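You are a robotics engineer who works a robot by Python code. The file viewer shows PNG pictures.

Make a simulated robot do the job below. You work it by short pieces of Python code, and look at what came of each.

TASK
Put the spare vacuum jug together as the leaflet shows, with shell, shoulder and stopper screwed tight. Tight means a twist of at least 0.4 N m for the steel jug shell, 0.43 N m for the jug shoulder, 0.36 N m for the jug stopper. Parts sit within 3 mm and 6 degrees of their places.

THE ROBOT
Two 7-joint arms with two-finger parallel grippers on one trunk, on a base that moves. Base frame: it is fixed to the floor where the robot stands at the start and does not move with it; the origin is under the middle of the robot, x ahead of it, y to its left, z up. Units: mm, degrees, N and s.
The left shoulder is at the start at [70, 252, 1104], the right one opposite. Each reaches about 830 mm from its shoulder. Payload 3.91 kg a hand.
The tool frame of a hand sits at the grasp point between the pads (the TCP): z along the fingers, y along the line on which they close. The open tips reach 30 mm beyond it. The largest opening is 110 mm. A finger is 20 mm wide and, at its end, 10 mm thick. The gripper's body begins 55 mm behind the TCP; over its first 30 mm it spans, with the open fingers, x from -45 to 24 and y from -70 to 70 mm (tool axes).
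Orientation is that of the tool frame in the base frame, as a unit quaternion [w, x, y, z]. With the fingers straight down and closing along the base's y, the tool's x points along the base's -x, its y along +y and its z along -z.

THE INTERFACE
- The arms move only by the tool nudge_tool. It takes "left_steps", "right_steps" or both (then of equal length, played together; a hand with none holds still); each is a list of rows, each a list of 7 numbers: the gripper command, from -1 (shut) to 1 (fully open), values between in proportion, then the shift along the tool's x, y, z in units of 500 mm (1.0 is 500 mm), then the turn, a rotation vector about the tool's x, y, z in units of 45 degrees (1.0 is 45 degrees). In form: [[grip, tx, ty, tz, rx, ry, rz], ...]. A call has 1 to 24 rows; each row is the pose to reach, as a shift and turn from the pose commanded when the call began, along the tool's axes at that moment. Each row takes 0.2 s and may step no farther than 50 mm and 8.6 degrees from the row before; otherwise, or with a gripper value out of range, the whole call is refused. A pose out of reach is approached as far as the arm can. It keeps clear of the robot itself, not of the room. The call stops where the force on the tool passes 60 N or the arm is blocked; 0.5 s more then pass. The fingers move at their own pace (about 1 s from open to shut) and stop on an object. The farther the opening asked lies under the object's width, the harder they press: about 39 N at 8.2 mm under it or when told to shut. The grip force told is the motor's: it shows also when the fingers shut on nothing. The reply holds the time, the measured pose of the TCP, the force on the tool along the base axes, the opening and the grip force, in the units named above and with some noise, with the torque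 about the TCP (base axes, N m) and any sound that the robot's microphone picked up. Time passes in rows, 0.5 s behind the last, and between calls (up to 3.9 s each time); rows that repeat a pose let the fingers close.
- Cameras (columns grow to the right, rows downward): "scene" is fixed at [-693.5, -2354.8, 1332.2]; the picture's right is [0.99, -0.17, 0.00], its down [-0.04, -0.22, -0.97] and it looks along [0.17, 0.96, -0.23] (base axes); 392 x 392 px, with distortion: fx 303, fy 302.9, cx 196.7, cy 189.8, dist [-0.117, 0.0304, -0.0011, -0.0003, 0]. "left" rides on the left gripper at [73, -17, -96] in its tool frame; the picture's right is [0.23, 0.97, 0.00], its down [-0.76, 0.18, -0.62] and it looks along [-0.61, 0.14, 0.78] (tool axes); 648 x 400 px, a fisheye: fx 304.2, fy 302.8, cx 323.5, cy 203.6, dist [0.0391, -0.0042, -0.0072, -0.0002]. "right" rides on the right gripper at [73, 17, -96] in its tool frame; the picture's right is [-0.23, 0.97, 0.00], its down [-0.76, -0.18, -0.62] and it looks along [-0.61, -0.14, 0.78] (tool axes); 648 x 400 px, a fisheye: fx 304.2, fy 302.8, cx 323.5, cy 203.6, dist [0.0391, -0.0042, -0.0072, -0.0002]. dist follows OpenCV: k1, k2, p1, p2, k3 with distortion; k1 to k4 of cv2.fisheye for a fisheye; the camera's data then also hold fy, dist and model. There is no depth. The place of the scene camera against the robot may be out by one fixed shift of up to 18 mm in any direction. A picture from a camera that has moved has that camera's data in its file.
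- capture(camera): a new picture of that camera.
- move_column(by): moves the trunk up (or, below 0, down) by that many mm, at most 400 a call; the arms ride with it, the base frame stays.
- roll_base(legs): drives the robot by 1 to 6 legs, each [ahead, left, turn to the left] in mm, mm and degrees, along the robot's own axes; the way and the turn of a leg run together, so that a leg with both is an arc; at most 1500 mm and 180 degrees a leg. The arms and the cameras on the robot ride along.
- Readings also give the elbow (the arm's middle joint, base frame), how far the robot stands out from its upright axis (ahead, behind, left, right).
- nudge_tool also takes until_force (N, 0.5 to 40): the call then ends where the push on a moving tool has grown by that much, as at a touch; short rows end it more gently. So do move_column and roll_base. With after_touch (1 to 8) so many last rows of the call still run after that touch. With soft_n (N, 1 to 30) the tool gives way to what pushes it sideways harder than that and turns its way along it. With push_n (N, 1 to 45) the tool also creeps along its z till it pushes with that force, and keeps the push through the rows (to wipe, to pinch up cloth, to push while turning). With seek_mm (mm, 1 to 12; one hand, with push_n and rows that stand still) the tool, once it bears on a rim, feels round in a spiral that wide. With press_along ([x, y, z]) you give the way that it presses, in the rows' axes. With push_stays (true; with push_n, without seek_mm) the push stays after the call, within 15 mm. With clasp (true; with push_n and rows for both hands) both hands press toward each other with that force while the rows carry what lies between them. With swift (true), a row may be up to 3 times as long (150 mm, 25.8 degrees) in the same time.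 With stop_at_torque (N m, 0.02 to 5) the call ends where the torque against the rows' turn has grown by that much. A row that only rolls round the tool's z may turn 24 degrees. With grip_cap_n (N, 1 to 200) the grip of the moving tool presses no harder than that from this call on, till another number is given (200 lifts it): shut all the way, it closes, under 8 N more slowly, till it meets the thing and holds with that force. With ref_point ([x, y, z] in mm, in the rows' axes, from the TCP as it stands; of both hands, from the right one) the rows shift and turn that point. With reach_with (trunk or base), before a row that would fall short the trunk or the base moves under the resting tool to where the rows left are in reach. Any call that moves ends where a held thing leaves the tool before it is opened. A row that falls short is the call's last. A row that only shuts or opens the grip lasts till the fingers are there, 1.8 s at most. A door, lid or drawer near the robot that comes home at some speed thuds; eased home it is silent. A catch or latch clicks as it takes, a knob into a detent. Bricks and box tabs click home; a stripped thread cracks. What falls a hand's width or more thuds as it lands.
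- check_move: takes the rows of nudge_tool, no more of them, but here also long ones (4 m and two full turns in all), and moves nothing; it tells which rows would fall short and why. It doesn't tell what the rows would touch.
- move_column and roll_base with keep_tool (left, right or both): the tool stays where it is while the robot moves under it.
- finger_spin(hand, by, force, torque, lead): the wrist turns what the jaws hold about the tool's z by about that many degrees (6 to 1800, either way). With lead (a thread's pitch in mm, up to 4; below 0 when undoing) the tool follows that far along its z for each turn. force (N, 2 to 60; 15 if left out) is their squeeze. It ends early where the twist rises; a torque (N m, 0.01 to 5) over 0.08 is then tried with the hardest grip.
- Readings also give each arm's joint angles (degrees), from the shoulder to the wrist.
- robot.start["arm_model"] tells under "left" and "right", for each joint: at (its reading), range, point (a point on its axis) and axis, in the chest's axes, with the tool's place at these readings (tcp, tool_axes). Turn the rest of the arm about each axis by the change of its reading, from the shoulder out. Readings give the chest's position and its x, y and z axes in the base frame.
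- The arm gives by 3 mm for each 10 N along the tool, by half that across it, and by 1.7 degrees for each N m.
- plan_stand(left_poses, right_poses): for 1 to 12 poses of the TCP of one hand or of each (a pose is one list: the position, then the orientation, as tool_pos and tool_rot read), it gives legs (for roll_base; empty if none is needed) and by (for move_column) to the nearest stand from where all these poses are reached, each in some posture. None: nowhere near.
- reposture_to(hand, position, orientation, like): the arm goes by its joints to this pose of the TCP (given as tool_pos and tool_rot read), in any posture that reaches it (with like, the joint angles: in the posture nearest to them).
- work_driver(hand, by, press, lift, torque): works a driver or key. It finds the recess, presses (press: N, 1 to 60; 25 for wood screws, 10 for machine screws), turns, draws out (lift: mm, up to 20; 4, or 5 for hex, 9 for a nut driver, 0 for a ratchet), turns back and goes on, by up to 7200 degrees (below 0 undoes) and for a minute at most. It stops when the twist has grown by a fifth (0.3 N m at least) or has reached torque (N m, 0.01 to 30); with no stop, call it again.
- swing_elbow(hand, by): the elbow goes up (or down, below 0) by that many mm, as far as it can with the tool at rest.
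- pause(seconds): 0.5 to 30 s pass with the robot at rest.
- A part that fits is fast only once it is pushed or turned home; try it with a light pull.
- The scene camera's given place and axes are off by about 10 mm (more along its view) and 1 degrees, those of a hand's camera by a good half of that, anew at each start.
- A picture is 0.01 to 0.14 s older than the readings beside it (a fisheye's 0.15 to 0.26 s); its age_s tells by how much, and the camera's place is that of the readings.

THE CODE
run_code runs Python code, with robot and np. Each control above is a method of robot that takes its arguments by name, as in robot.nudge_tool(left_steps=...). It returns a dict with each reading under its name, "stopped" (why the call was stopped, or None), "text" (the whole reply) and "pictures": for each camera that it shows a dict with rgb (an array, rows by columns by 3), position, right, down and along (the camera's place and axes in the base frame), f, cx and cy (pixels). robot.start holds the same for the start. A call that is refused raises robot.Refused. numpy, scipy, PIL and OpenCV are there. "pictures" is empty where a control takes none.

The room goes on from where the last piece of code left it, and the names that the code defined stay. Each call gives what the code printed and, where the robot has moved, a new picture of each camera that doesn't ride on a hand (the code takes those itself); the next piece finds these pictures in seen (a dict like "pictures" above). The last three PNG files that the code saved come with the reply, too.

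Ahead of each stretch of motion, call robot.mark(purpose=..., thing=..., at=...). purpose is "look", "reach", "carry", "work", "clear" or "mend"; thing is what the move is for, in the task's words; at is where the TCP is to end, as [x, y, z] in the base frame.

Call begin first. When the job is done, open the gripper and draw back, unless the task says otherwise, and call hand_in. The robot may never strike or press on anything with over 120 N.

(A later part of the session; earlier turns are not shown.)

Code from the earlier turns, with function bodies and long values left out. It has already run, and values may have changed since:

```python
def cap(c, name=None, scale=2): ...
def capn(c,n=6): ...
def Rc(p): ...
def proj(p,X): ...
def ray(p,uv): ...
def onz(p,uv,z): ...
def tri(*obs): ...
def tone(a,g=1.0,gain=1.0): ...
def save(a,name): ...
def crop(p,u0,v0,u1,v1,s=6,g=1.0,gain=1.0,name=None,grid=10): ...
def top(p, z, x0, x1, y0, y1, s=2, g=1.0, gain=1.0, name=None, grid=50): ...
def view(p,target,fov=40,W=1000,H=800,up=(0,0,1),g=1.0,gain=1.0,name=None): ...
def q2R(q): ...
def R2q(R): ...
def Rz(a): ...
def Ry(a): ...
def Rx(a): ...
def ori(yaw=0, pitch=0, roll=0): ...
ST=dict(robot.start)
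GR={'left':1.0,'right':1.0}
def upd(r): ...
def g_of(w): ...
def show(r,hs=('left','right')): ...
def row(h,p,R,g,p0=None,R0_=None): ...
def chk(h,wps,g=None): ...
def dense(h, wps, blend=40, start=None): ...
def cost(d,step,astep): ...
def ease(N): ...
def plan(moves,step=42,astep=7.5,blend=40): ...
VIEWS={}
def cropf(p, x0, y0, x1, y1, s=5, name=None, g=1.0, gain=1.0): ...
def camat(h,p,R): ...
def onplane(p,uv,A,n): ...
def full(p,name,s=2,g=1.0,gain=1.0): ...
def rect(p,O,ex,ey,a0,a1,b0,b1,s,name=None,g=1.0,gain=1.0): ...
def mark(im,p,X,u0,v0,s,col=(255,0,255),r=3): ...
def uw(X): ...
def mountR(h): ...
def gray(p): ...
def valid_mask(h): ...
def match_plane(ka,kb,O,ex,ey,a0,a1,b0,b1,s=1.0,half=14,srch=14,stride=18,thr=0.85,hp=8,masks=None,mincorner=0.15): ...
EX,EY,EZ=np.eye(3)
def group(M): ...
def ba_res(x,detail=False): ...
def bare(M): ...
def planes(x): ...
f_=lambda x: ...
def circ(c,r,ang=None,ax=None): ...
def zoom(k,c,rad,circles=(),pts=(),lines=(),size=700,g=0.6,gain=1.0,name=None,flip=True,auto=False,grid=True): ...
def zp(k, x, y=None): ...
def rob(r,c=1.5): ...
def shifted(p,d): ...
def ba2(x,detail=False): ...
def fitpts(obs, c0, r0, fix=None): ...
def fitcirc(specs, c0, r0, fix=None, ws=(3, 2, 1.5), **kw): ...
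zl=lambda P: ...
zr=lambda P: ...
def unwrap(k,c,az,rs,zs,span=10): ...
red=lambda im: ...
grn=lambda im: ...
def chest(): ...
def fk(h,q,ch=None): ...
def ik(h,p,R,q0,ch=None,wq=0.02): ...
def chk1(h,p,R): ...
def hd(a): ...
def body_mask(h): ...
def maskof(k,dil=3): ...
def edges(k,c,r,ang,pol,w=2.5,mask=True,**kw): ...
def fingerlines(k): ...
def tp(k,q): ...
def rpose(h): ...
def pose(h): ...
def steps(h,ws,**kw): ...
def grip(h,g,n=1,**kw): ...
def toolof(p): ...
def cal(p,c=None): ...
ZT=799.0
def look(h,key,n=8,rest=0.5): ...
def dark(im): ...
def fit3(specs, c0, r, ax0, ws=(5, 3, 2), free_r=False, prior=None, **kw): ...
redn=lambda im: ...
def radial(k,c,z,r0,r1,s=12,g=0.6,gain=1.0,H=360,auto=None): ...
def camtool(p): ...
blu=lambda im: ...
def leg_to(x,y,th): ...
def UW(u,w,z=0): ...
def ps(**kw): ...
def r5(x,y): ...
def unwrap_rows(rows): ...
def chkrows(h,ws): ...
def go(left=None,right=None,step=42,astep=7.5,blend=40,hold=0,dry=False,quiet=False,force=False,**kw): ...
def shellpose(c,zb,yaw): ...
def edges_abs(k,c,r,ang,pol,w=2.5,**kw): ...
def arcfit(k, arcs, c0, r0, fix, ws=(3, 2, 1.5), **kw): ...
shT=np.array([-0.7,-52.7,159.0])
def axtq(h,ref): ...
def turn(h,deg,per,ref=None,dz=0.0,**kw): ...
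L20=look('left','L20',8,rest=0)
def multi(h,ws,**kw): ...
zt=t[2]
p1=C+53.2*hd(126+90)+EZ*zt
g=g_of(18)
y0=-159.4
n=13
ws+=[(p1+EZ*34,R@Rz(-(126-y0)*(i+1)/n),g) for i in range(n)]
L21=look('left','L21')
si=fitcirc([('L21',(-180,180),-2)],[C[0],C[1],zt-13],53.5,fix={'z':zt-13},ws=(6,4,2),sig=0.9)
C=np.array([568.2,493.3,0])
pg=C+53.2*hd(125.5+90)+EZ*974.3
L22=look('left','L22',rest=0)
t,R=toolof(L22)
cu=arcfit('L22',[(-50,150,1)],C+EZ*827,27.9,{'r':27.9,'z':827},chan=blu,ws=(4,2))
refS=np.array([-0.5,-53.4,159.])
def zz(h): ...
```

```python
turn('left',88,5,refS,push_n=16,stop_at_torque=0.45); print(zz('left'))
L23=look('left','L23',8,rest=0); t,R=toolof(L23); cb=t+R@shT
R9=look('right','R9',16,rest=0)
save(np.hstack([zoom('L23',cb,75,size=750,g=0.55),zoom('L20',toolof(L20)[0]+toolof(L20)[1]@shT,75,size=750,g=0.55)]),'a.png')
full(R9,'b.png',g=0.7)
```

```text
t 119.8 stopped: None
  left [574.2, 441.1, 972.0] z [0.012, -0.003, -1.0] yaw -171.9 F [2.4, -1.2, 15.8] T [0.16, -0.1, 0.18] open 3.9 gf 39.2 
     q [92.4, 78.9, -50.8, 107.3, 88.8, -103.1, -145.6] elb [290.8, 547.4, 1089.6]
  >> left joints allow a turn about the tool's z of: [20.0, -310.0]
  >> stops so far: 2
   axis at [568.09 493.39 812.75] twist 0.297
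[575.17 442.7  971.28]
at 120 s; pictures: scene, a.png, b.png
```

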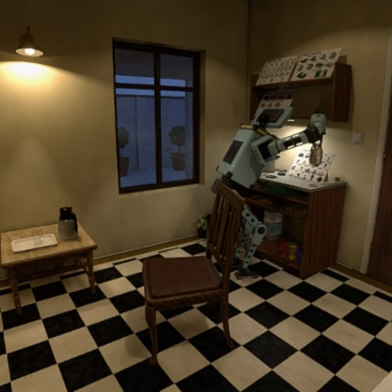

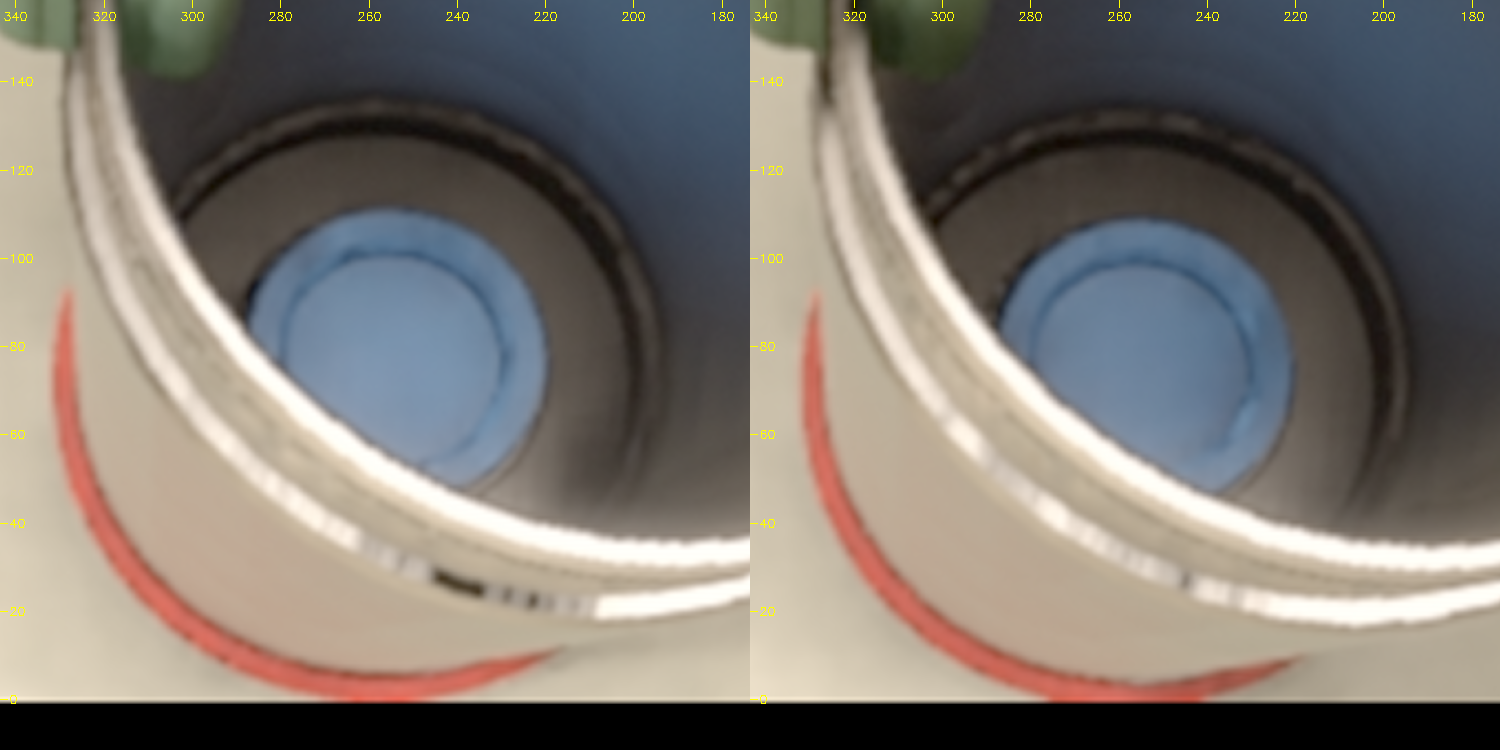

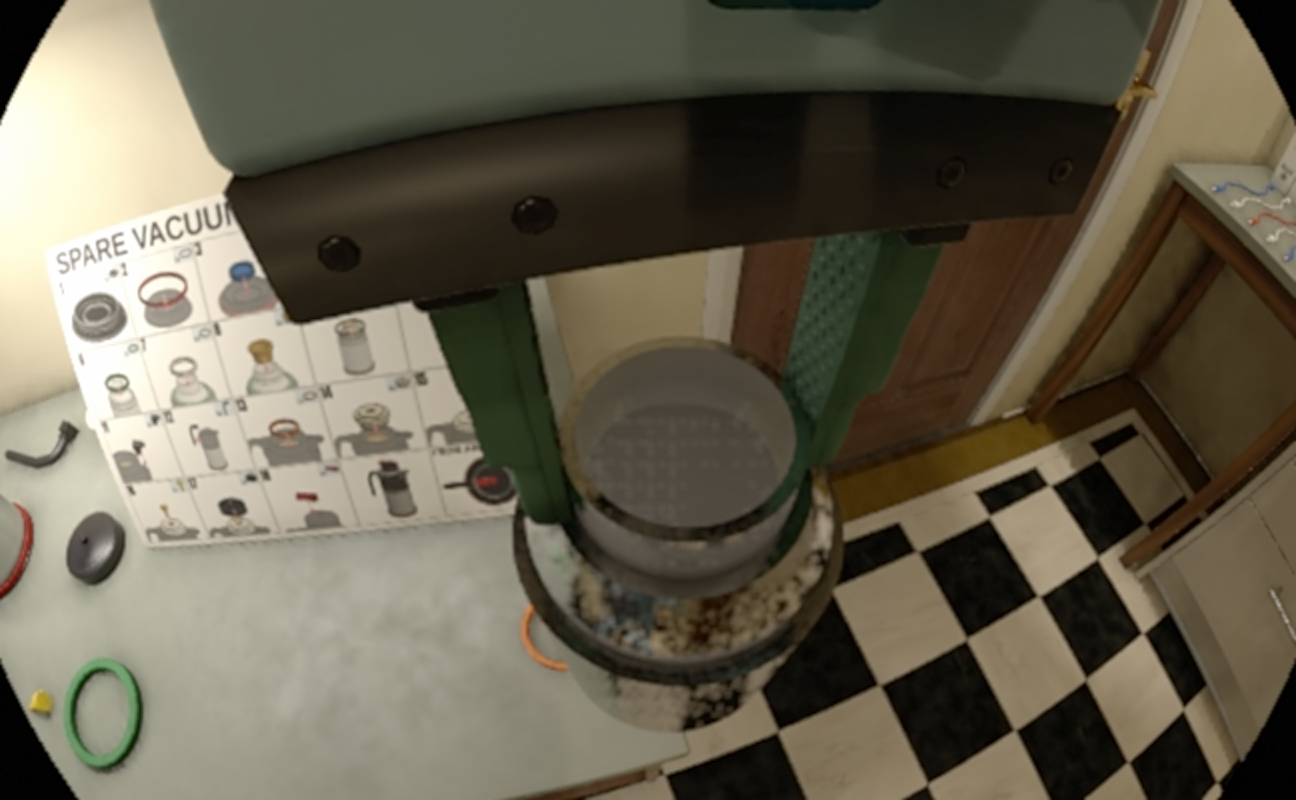

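```python
rows=[[-1,0,0,0,0,0,a/45] for a in (0,0,2,4,6,8,10,12,14,16,16,16,16)]
r=upd(robot.nudge_tool(left_steps=rows,ref_point=refS.tolist(),push_n=28,stop_at_torque=0.42)); show(r,('left',)); print(axtq('left',refS),zz('left'))
```

```text
t 122.6 stopped: None
  left [562.5, 439.0, 971.4] z [0.022, -0.003, -1.0] yaw 172.2 F [3.7, -1.8, 27.0] T [-0.01, -0.29, 0.3] open 3.9 gf 39.2 
     q [90.7, 81.6, -50.1, 110.3, 90.1, -101.2, -160.8] elb [278.5, 551.1, 1092.2]
  >> left joints allow a turn about the tool's z of: [10.0, -330.0]
  >> stops so far: 2
0.5081516683487384 [563.03 439.66 971.32]
at 123 s; pictures: scene
```

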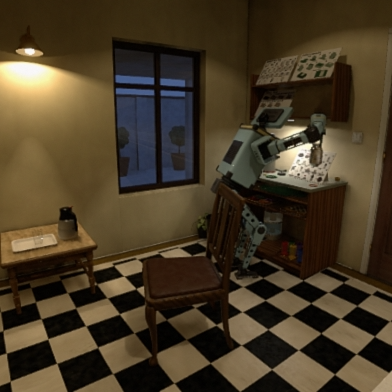

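```python
rows=[[-1,0,0,0,0,0,a/45] for a in (0,0,1.5,3,4.5,6,7,7,7,7)]
r=upd(robot.nudge_tool(left_steps=rows,ref_point=refS.tolist(),push_n=40,stop_at_torque=0.35)); show(r,('left',)); print(axtq('left',refS),zz('left'))
L24=look('left','L24',8,rest=0); t,R=toolof(L24); cb=t+R@shT
zoom('L24',cb-EZ*0,90,size=900,g=0.55,name='a.png');
```

```text
t 124.8 stopped: None
  left [554.2, 439.9, 971.1] z [0.019, -0.007, -1.0] yaw 165.2 F [6.7, -3.1, 40.9] T [-0.09, 0.14, 0.28] open 3.9 gf 38.4 
     q [89.7, 82.9, -49.9, 111.3, 90.7, -100.4, -167.9] elb [271.8, 555.4, 1096.3]
  >> left joints allow a turn about the tool's z of: [0.0, -340.0]
  >> stops so far: 2
0.6675775593644742 [554.97 440.65 971.09]
at 125 s; pictures: scene, a.png
```

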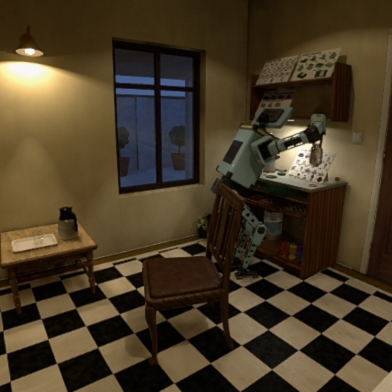

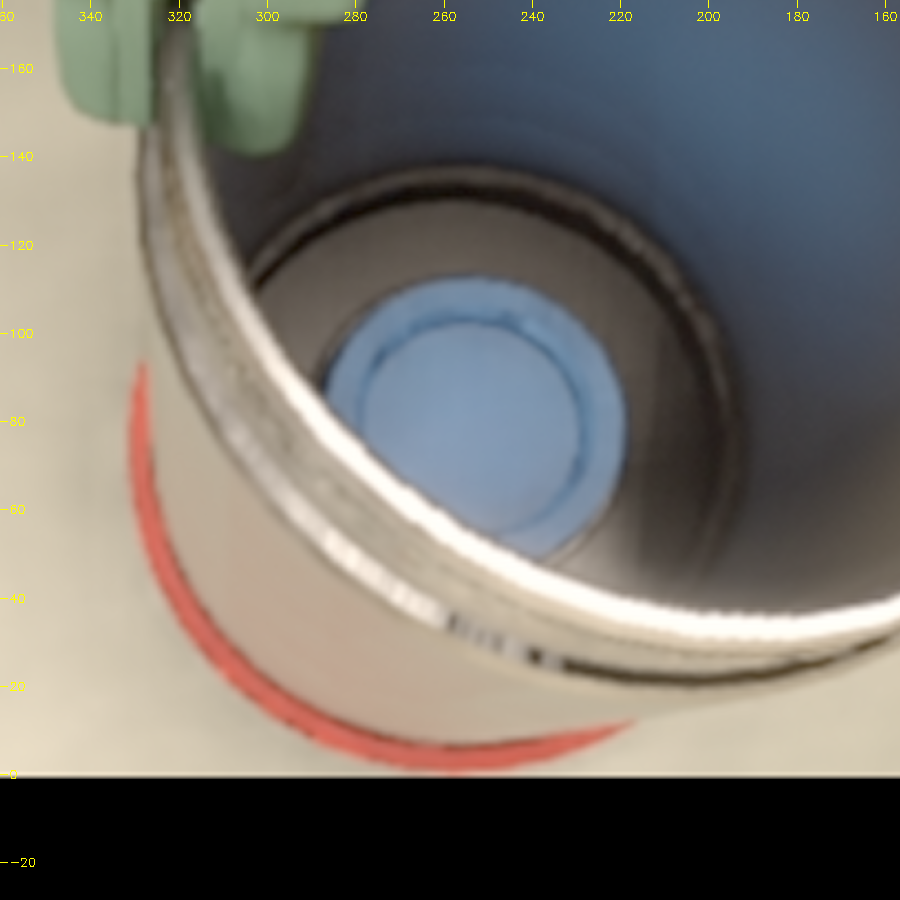

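```python
t,R=pose('left'); jT=np.array([-0.8,-53.6,971.1-ZT])   # middle of the jug's underside in the tool frame
def jugpose(c,zb,yaw): R=ori(yaw); return np.array([c[0],c[1],zb])-R@jT,R
J=np.array([612,-55,0.])
w=[jugpose((568,492),ZT+72,-188),jugpose((548,310),ZT+82,-160),jugpose((560,110),ZT+72,-125),jugpose(J,ZT+40,-97),jugpose(J,ZT+20,-95)]
go(left=w,dry=True)
robot.mark(purpose='carry',thing='steel jug shell with base',at=w[-1][0].tolist())
go(left=w,step=34,astep=6.5)
L25=look('left','L25'); R10=look('right','R10',12,rest=0)
print(ST['left_ft_force'],ST['left_wrist_torque'])
full(L25,'a.png',g=0.6); full(R10,'b.png',g=0.7)
```

```text
17 rows: every row is in reach
t 129.3 stopped: None
  left [659.8, -58.9, 969.5] z [-0.005, 0.006, -1.0] yaw -95.7 F [-0.1, 0.4, 5.5] T [0.07, -0.27, -0.03] open 3.5 gf 38.8 
     q [123.6, 4.6, -88.6, 77.0, 94.5, -93.2, -23.3] elb [538.5, 225.7, 1140.8]
  >> left joints allow a turn about the tool's z of: [140.0, -200.0]
  >> stops so far: 2
[1.3, 0.4, 6.8] [0.07, -0.26, -0.04]
at 130 s; pictures: scene, a.png, b.png
```

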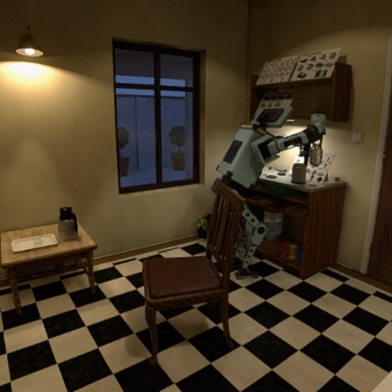

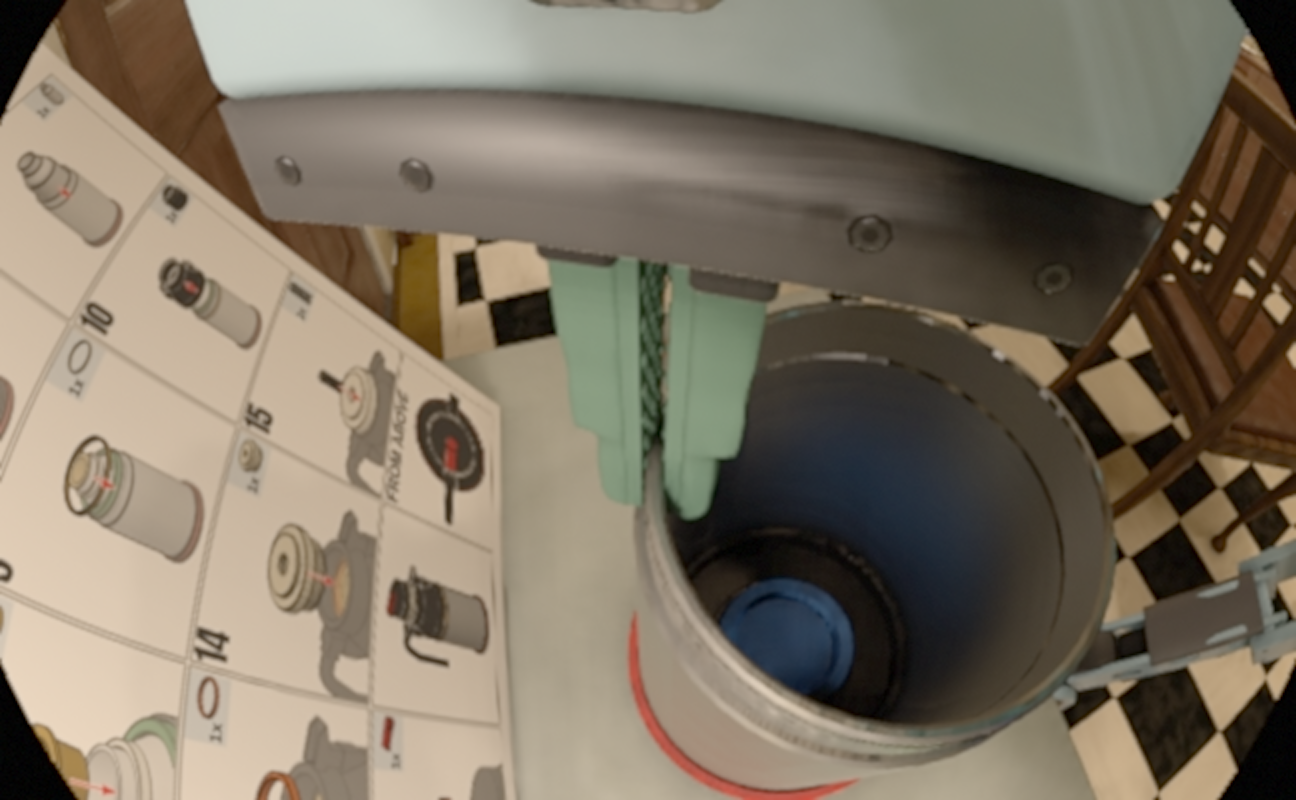

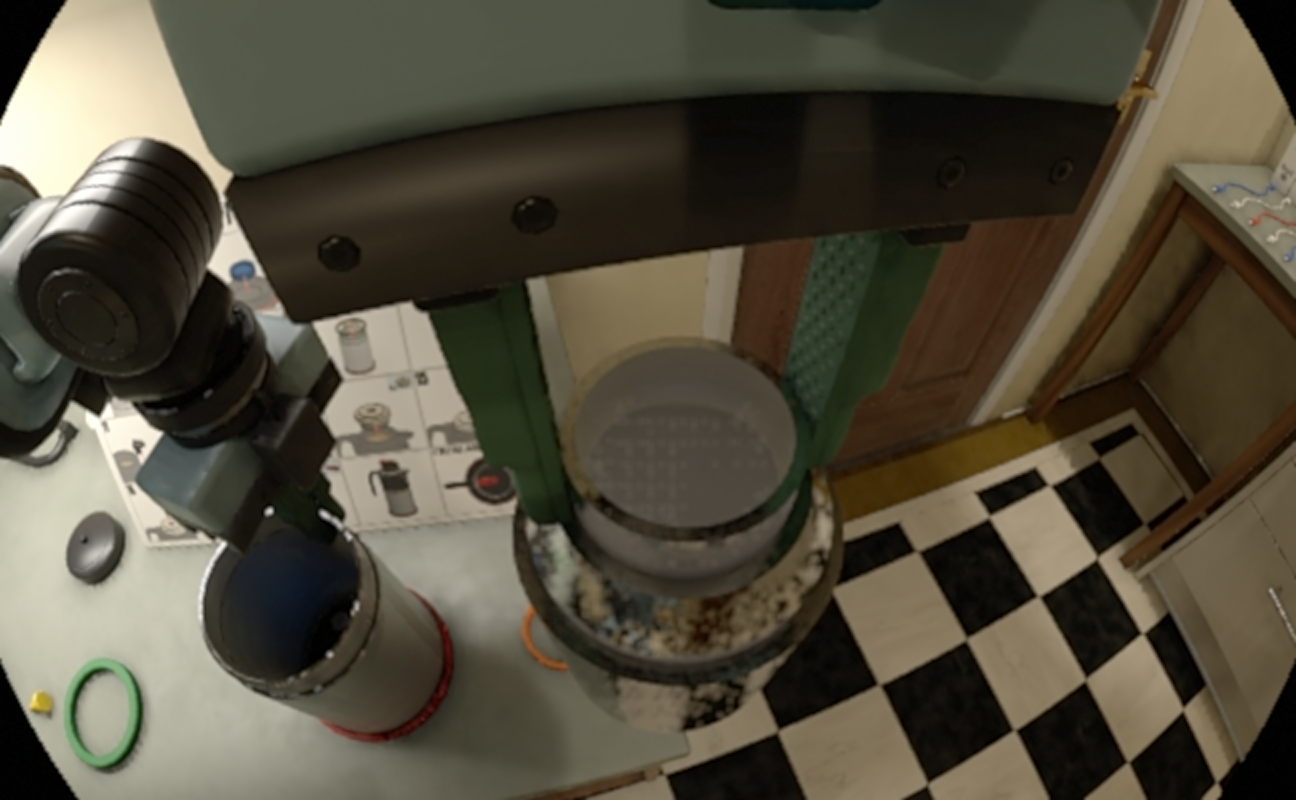

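```python
t,R=pose('left'); Jl=t+R@np.array([-0.8,-53.6,0]); print(Jl)
robot.mark(purpose='clear',thing='steel jug shell with base',at=(t+EZ*45).tolist())
multi('left',[(t+EZ*4.5,R,-1),(t+EZ*5,R,g_of(18)),(t+EZ*6,R,g_of(18)),(t+EZ*22,R,g_of(20)),(t+EZ*48,R,g_of(24))])
GRN=np.array([475,211,0.]); pl=GRN+EZ*(ZT+33+35)
lw=[([600,90,1015],ori(-55),g_of(70)),(pl+EZ*55,ori(-5),g_of(110)),(pl,ori(10),1.0)]
pr=np.array([Jl[0],Jl[1],957.6+20+177.4+14.3]); print(pr)
robot.mark(purpose='reach',thing='green centring ring',at=pl.tolist())
go(left=lw)
robot.mark(purpose='carry',thing='glass liner',at=pr.tolist())
go(right=[(pr,ori(20))],step=32)
R11=look('right','R11',12); L26=look('left','L26',rest=0)
full(R11,'a.png',g=0.7); full(L26,'b.png',g=0.7)
```

```text
[606.38 -54.4  969.81]
t 131.3 stopped: None
  left [660.0, -56.4, 1014.3] z [-0.015, 0.005, -1.0] yaw -95.6 F [-0.4, 0.4, 0.6] T [0.01, 0.01, 0.01] open 23.2 gf 0.1 
     q [126.8, 4.1, -85.3, 75.1, 97.1, -97.7, -24.0] elb [537.4, 222.7, 1161.6]
  >> left joints allow a turn about the tool's z of: [140.0, -200.0]
  >> stops so far: 2
[ 606.38  -54.4  1169.3 ]
t 134.9 stopped: None
  left [474.5, 209.9, 865.8] z [-0.006, 0.001, -1.0] yaw 10.1 F [0.0, -0.4, 0.5] T [0.02, 0.0, 0.01] open 110.2 gf 0.1 
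     q [116.6, 61.3, -100.3, 140.5, 80.1, -83.1, 89.7] elb [391.7, 504.7, 1098.8]
  >> left joints allow a turn about the tool's z of: [260.0, -80.0]
  >> stops so far: 2
t 137.2 stopped: None
  right [605.5, -53.8, 1170.5] z [0.005, -0.003, -1.0] yaw 20.0 F [-0.4, 0.6, -3.5] T [0.0, -0.01, 0.01] open 55.7 gf 18.9 
     q [149.5, 14.1, -87.9, 83.0, 118.5, -102.5, 52.9] elb [491.5, -326.8, 1277.2]
  >> right joints allow a turn about the tool's z of: [130.0, -230.0]
  >> stops so far: 2
at 138 s; pictures: scene, a.png, b.png
```

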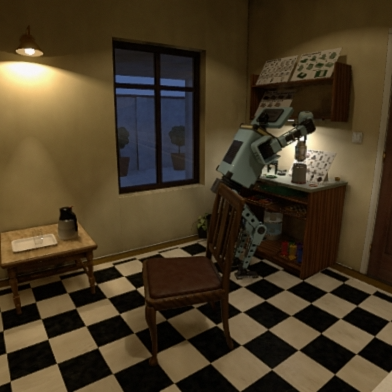

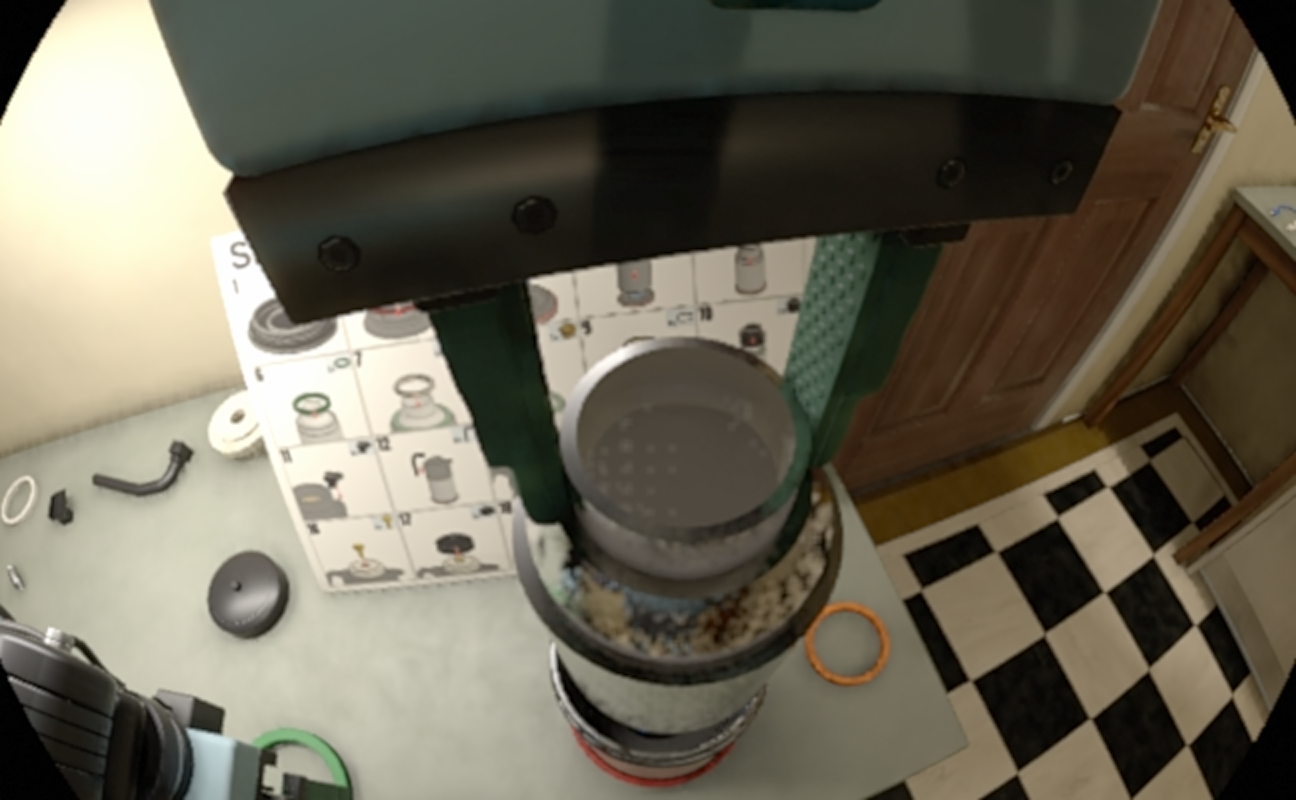

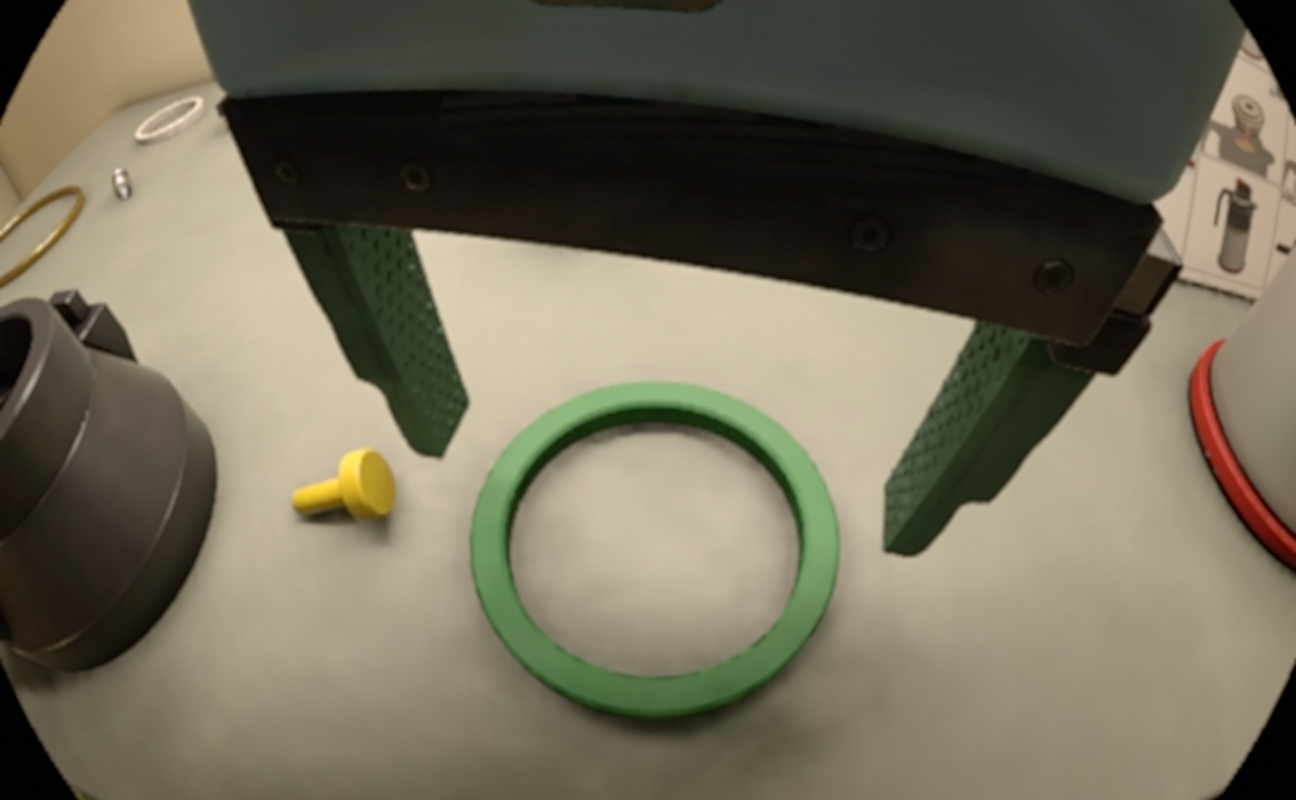

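```python
t,R=toolof(R11)
r10=arcfit('R10',[(200,390,1)],[606,-54,809],65.4,{'z':809,'r':65.4},chan=red,ws=(8,5,3,2))
r11=arcfit('R11',[(215,325,1)],[606,-54,806],65.4,{'z':804,'r':65.4},chan=red,ws=(8,5,3,2))
s11=arcfit('R11',[(185,350,-2)],[606,-54,957.6],53.5,{'z':957.6,'r':53.5},ws=(5,3,2),sig=0.7)
lt=arcfit('R11',[(20,160,1)],t+R@np.array([0,0,14]),27.5,{'z':t[2]-14,'r':27.5},ws=(5,3,2)); print(R.T@(lt[:3]-t))
lb=arcfit('R11',[(185,355,1)],t+R@np.array([0,0,58.6]),46.8,{'z':t[2]-58.6,'r':46.8},ws=(6,3,2)); print(R.T@(lb[:3]-t))
lc=arcfit('R11',[(215,325,-1)],t+R@np.array([0,0,170]),45.4,{'z':t[2]-170,'r':45.4},ws=(6,3,2)); print(R.T@(lc[:3]-t))
zoom('R11',t+R@np.array([0,0,80]),95,size=1000,g=0.7,circles=[(g[:3],g[3]) for g in(r11,s11,lt,lb,lc)],name='a.png');
g1=fitcirc([('L26',(-85,85),1)],[475,211,807],52.4,fix={'z':807.5},chan=grn,ws=(6,3,2))
g2=fitcirc([('L26',(110,250),-1)],g1[:3],43,fix={'z':807.5},chan=grn,ws=(4,3,2))
save(radial('L26',g1[:2],807.5,35,60,s=24),'b.png')
```

```text
arc [605.57 -54.3  809.    65.4 ] res 0.32 89
arc [605.48 -53.13 804.    65.4 ] res 0.15 53
arc [604.84 -52.48 957.6   53.5 ] res 0.19 79
arc [ 605.41  -55.65 1156.     27.5 ] res 0.19 38
[ 0.63 -1.26 14.  ]
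arc [ 603.9  -55.5 1111.4   46.8] res 0.15 83
[ 2.14 -0.4  58.6 ]
arc [ 603.08  -56.31 1000.     45.4 ] res 0.26 53
[  3.55  -0.35 169.99]
circle [474.75 210.92 807.5   52.77] res 0.07 n [57]
circle [474.07 210.74 807.5   42.31] res 0.1 n [47]
at 138 s; pictures: a.png, b.png
```

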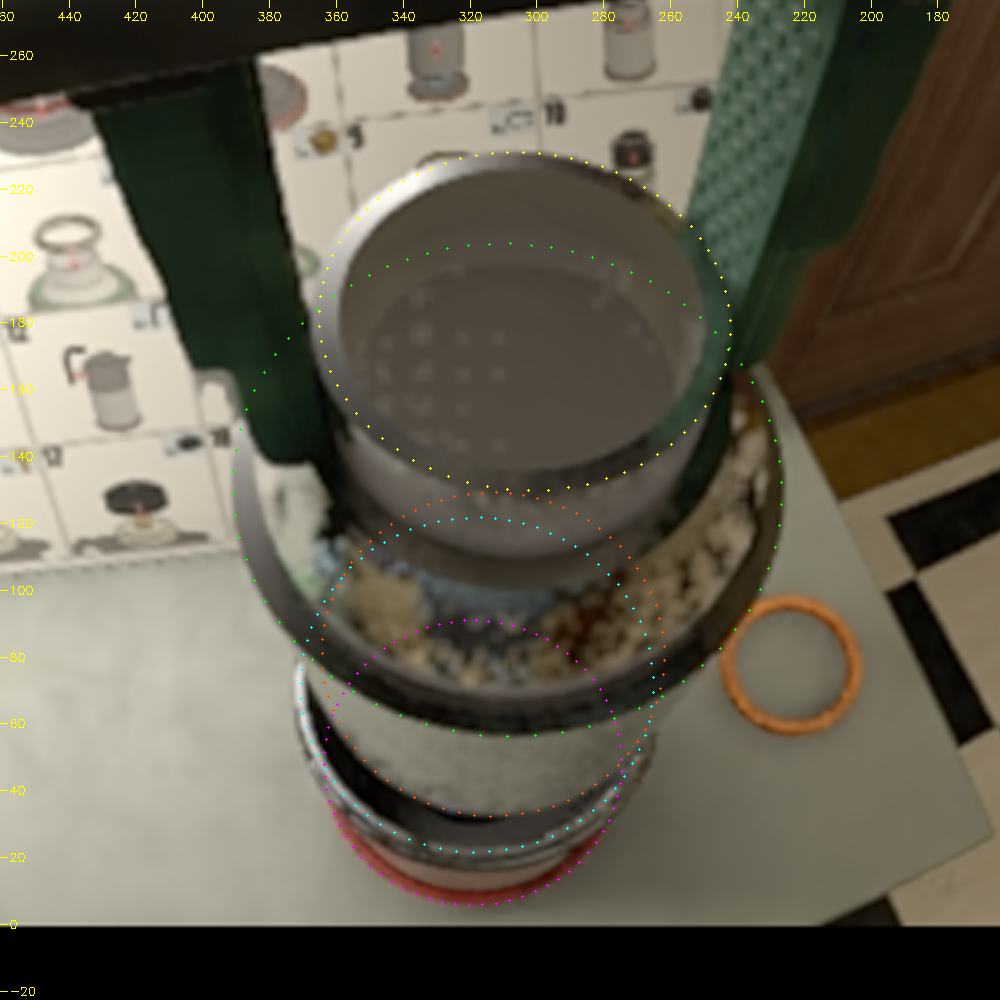

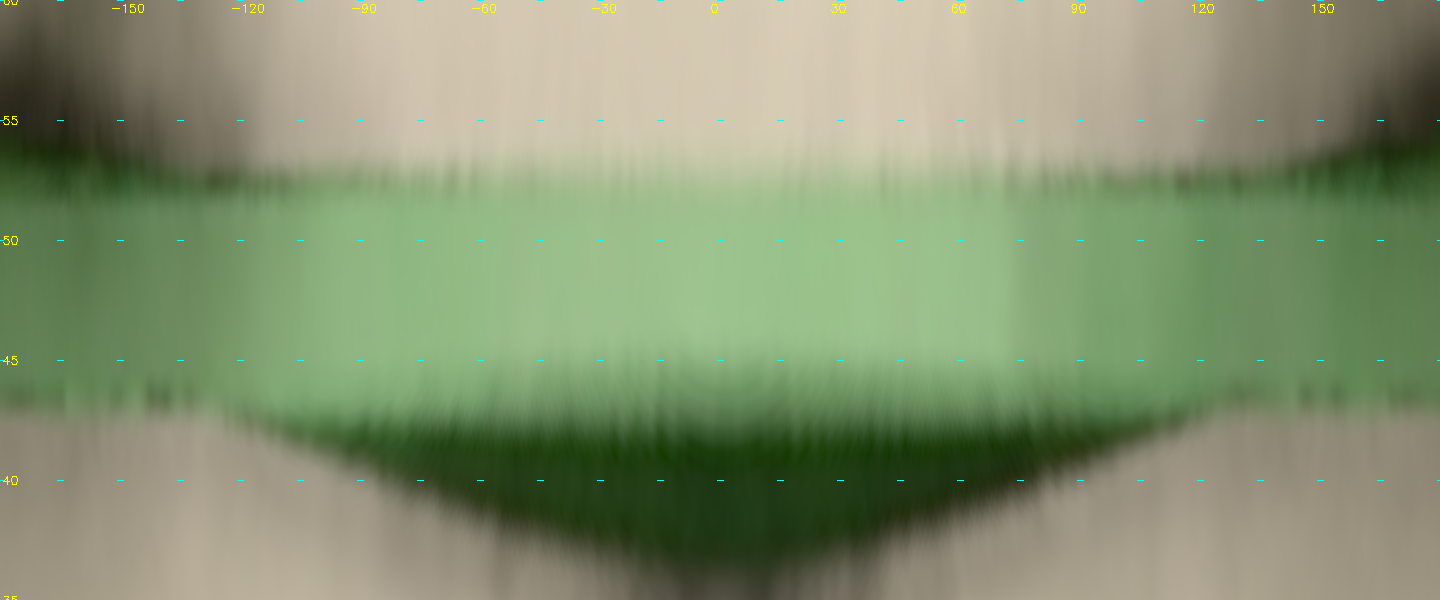

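```python
J=np.array([605.3,-53.0,0]); R=ori(20); lT=np.array([2.6,-0.5,0]); pt=J-R@lT+EZ*1028
robot.mark(purpose='carry',thing='glass liner',at=pt.tolist())
go(right=[(pt+EZ*122,R),(pt,R)],step=22,blend=5)
R12=look('right','R12',12); t,R=toolof(R12)
r12=arcfit('R12',[(215,325,1)],[606,-54,804],65.4,{'z':804,'r':65.4},chan=red,ws=(8,5,3,2))
s12=arcfit('R12',[(150,390,-2)],[605,-53,957.6],53.5,{'z':957.6,'r':53.5},ws=(4,3,2),sig=0.7)
lb=arcfit('R12',[(185,355,1)],t+R@np.array([2,0,58.6]),46.8,{'z':t[2]-58.6,'r':46.8},ws=(3,2)); print(R.T@(lb[:3]-t))
zoom('R12',t+R@np.array([0,0,60]),75,size=1000,g=0.7,circles=[(g[:3],g[3]) for g in(r12,s12,lb)],name='a.png');
```

```text
t 139.8 stopped: None
  right [609.5, -50.7, 1027.4] z [-0.004, -0.003, -1.0] yaw 19.9 F [-0.6, 0.1, -2.9] T [0.02, -0.01, -0.02] open 55.7 gf 18.3 
     q [138.6, 17.0, -95.5, 96.2, 108.8, -88.6, 58.3] elb [521.9, -347.4, 1215.8]
  >> right joints allow a turn about the tool's z of: [130.0, -230.0]
  >> stops so far: 2
arc [607.3  -52.71 804.    65.4 ] res 0.11 53
arc [606.09 -52.65 957.6   53.5 ] res 0.23 91
arc [607.67 -52.25 968.7   46.8 ] res 0.13 66
[ 2.02 -0.81 58.61]
at 140 s; pictures: scene, a.png
```

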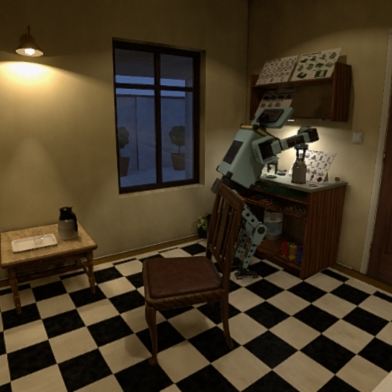

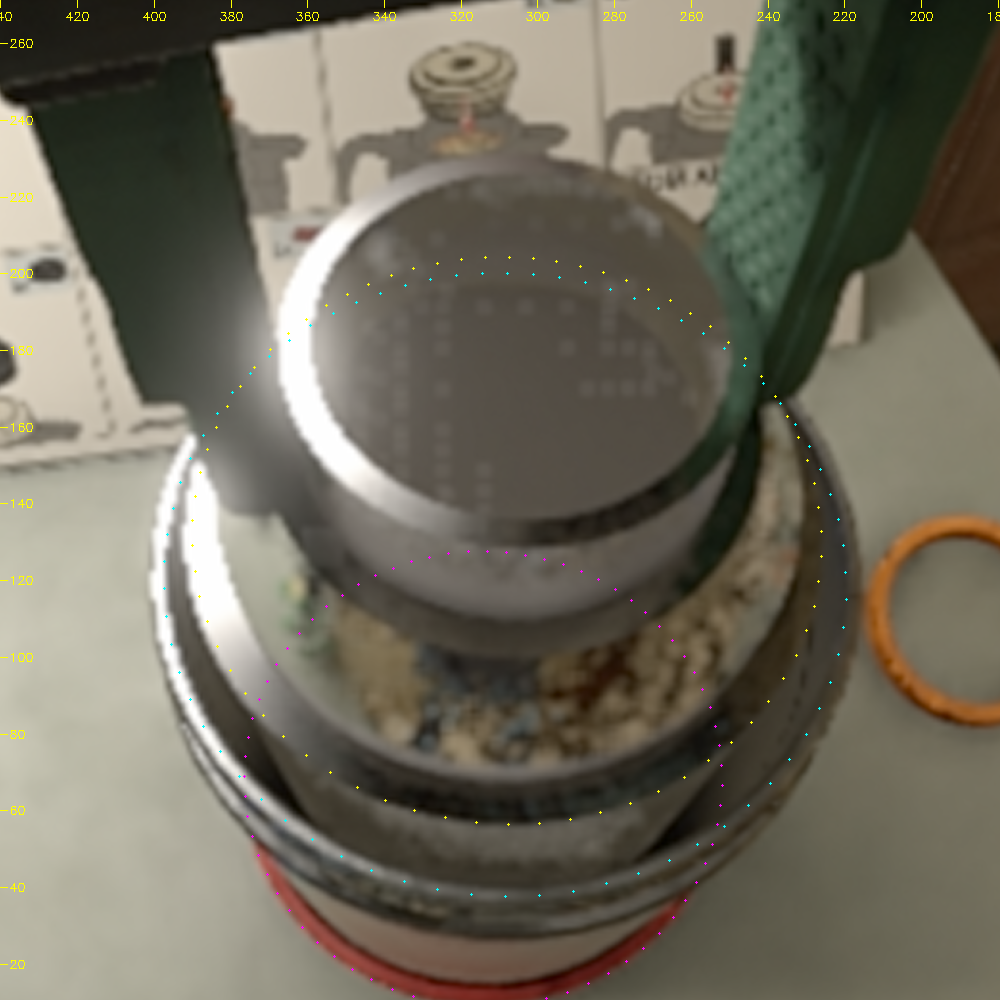

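```python
p0,_=pose('right'); R=ori(20); d=np.array([-0.8,-0.3,0])
robot.mark(purpose='carry',thing='glass liner',at=(p0-EZ*14).tolist())
steps('right',[(p0+d-EZ*z,R) for z in(3,6,8,10,12,14,16,18,20,22,24)],until_force=6)
R13=look('right','R13',12); t,R=toolof(R13); print(t,ST['right_ft_force'],ST['right_wrist_torque'])
r12=arcfit('R13',[(215,325,1)],[606,-54,804],65.4,{'z':804,'r':65.4},chan=red,ws=(8,5,3,2))
s12=arcfit('R13',[(150,390,-2)],[606,-53,957.6],53.5,{'z':957.6,'r':53.5},ws=(4,3,2),sig=0.7)
lb=arcfit('R13',[(185,355,1)],t+R@np.array([2,0,58.6]),46.8,{'z':t[2]-58.6,'r':46.8},ws=(2,1.5)); print(R.T@(lb[:3]-t))
zoom('R13',t+R@np.array([0,0,50]),75,size=1000,g=0.7,circles=[(g[:3],g[3]) for g in(r12,s12,lb)],name='a.png');
```

```text
t 142.7 stopped: stopped in row 9 (right hand): the force on the tool changed by as much as was asked; the commanded pose now lies on the row's line, as far along as the tool got
  right [607.4, -51.7, 1012.2] z [-0.001, 0.006, -1.0] yaw 20.0 F [-0.1, -0.3, -1.9] T [0.01, -0.02, 0.0] open 55.7 gf 18.7 
     q [137.1, 17.5, -96.0, 97.6, 107.1, -87.1, 59.1] elb [524.0, -349.3, 1206.5]
  >> right joints allow a turn about the tool's z of: [130.0, -230.0]
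  >> stops so far: 2
  >> stopped in row 9 (right hand): the force on the tool changed by as much as was asked; the commanded pose now lies on the row's line, as far along as the tool got
[ 607.5  -51.8 1012.2] [1.1, -0.1, -2.2] [-0.03, -0.04, 0.03]
arc [607.09 -53.69 804.    65.4 ] res 0.1 53
arc [605.44 -53.62 957.6   53.5 ] res 0.21 82
arc [605.68 -52.62 953.6   46.8 ] res 0.09 55
[ 2.08 -0.53 58.59]
at 143 s; pictures: scene, a.png
```

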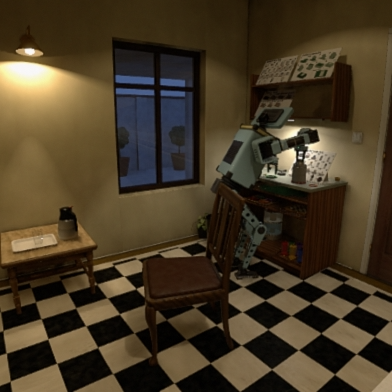

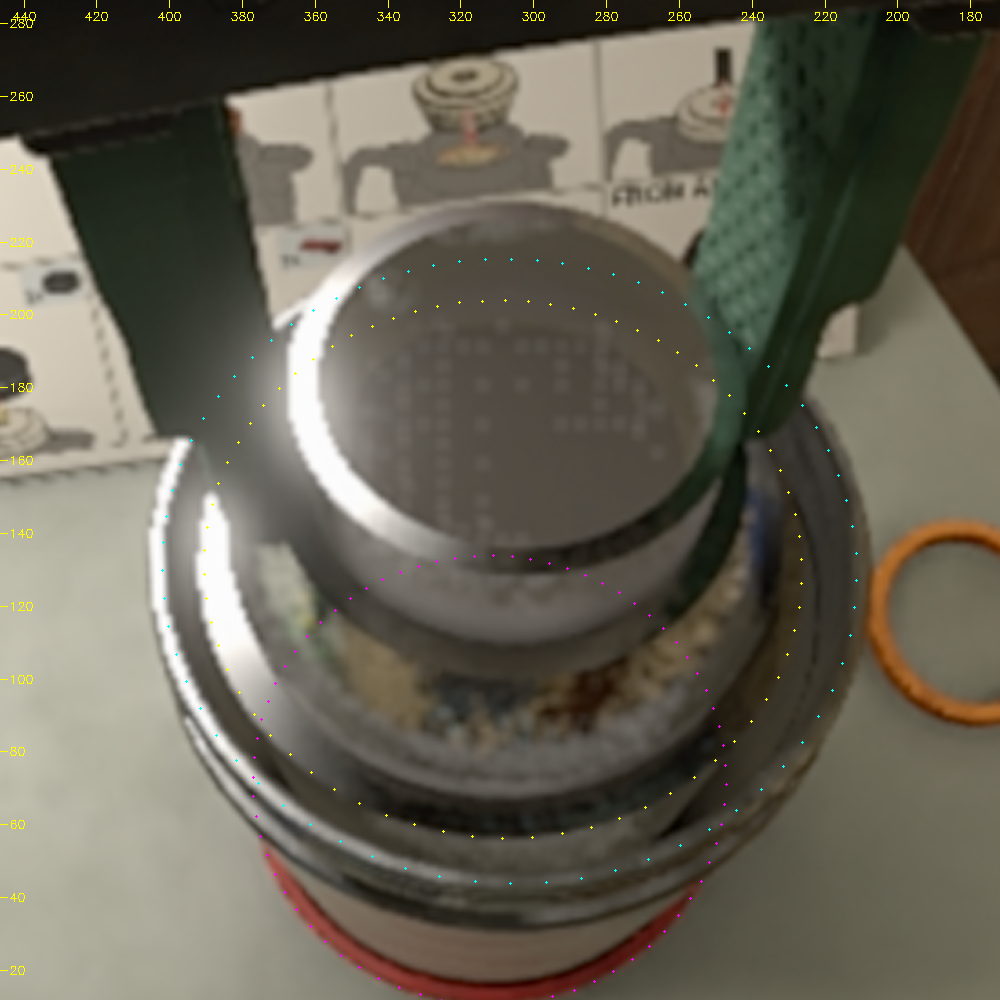

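```python
robot.mark(purpose='work',thing='glass liner',at=[607,-52,1012])
steps('right',[(None,)]*3,push_n=10); print(zz('right'),camtool(R13)[0])
```

```text
t 144.0 stopped: None
  right [607.3, -51.6, 1012.0] z [-0.001, 0.006, -1.0] yaw 19.9 F [-1.1, -0.2, 7.8] T [-0.03, 0.01, 0.0] open 55.7 gf 18.7 
     q [136.9, 17.5, -95.9, 97.5, 107.0, -87.1, 59.1] elb [523.2, -348.9, 1208.1]
  >> right joints allow a turn about the tool's z of: [130.0, -230.0]
  >> stops so far: 2
[ 606.87  -51.06 1011.1 ] [ 606.99  -51.16 1011.35]
at 144 s; pictures: scene
```

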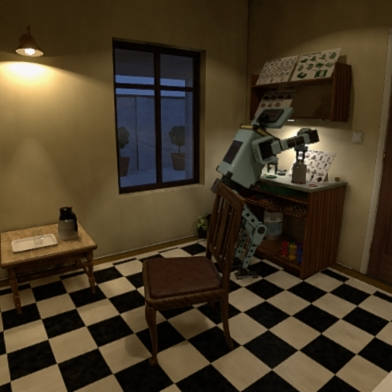

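```python
t,R=pose('right')
tg=np.array([790,-345,965.])
robot.mark(purpose='clear',thing='glass liner',at=(t+EZ*40).tolist())
multi('right',[(t+EZ*4,R,-1),(t+EZ*4.5,R,g_of(66)),(t+EZ*5,R,g_of(70)),(t+EZ*18,R,g_of(72)),(t+EZ*44,R,g_of(72))],grip_cap_n=200)
R14=look('right','R14',rest=0.5)
rw=[([640,-200,1065],ori(35),g_of(70)),(tg,ori(72,14),g_of(70))]
pg=np.array([474.4,210.8,ZT+35])
lw=[(pg+EZ*9,ori(10),1.0)]
robot.mark(purpose='reach',thing='neck sleeve',at=tg.tolist())
go(right=rw,left=lw)
R15=look('right','R15',12); L27=look('left','L27',rest=0); t,R=toolof(L27)
g1=fitcirc([('L27',(-85,85),1)],[475,211,807.5],52.5,fix={'z':808},chan=grn,ws=(6,3,2)); print(R.T@(g1[:3]-t))
full(R14,'a.png',g=0.8,s=1.5); full(R15,'b.png',g=0.6)
```

```text
t 146.0 stopped: None
  right [607.4, -53.0, 1051.6] z [-0.001, 0.006, -1.0] yaw 19.9 F [-0.3, 0.3, -0.3] T [0.01, -0.01, 0.02] open 71.6 gf 0.0 
     q [139.6, 17.5, -92.9, 95.5, 109.9, -91.1, 58.1] elb [515.4, -349.5, 1222.9]
  >> right joints allow a turn about the tool's z of: [130.0, -230.0]
  >> stops so far: 2
t 149.2 stopped: None
  left [474.0, 210.8, 843.3] z [0.004, -0.002, -1.0] yaw 10.0 F [-0.3, -0.6, 0.7] T [0.03, 0.01, 0.05] open 110.2 gf 0.1 
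     q [113.7, 61.3, -101.9, 139.9, 75.4, -81.3, 89.7] elb [389.2, 504.3, 1087.4]
  right [792.3, -344.5, 965.0] z [0.075, 0.231, -0.97] yaw 72.2 F [0.1, 0.3, 0.2] T [-0.03, -0.02, 0.0] open 69.9 gf 0.2 
     q [122.9, 41.0, -89.6, 62.2, 102.1, -85.1, -50.8] elb [481.9, -472.4, 1127.0]
  >> left joints allow a turn about the tool's z of: [260.0, -80.0]
  >> right joints allow a turn about the tool's z of: [220.0, -120.0]
  >> stops so far: 2
circle [474.65 210.99 808.    52.44] res 0.07 n [57]
[-0.55  0.05 35.3 ]
at 150 s; pictures: scene, a.png, b.png
```

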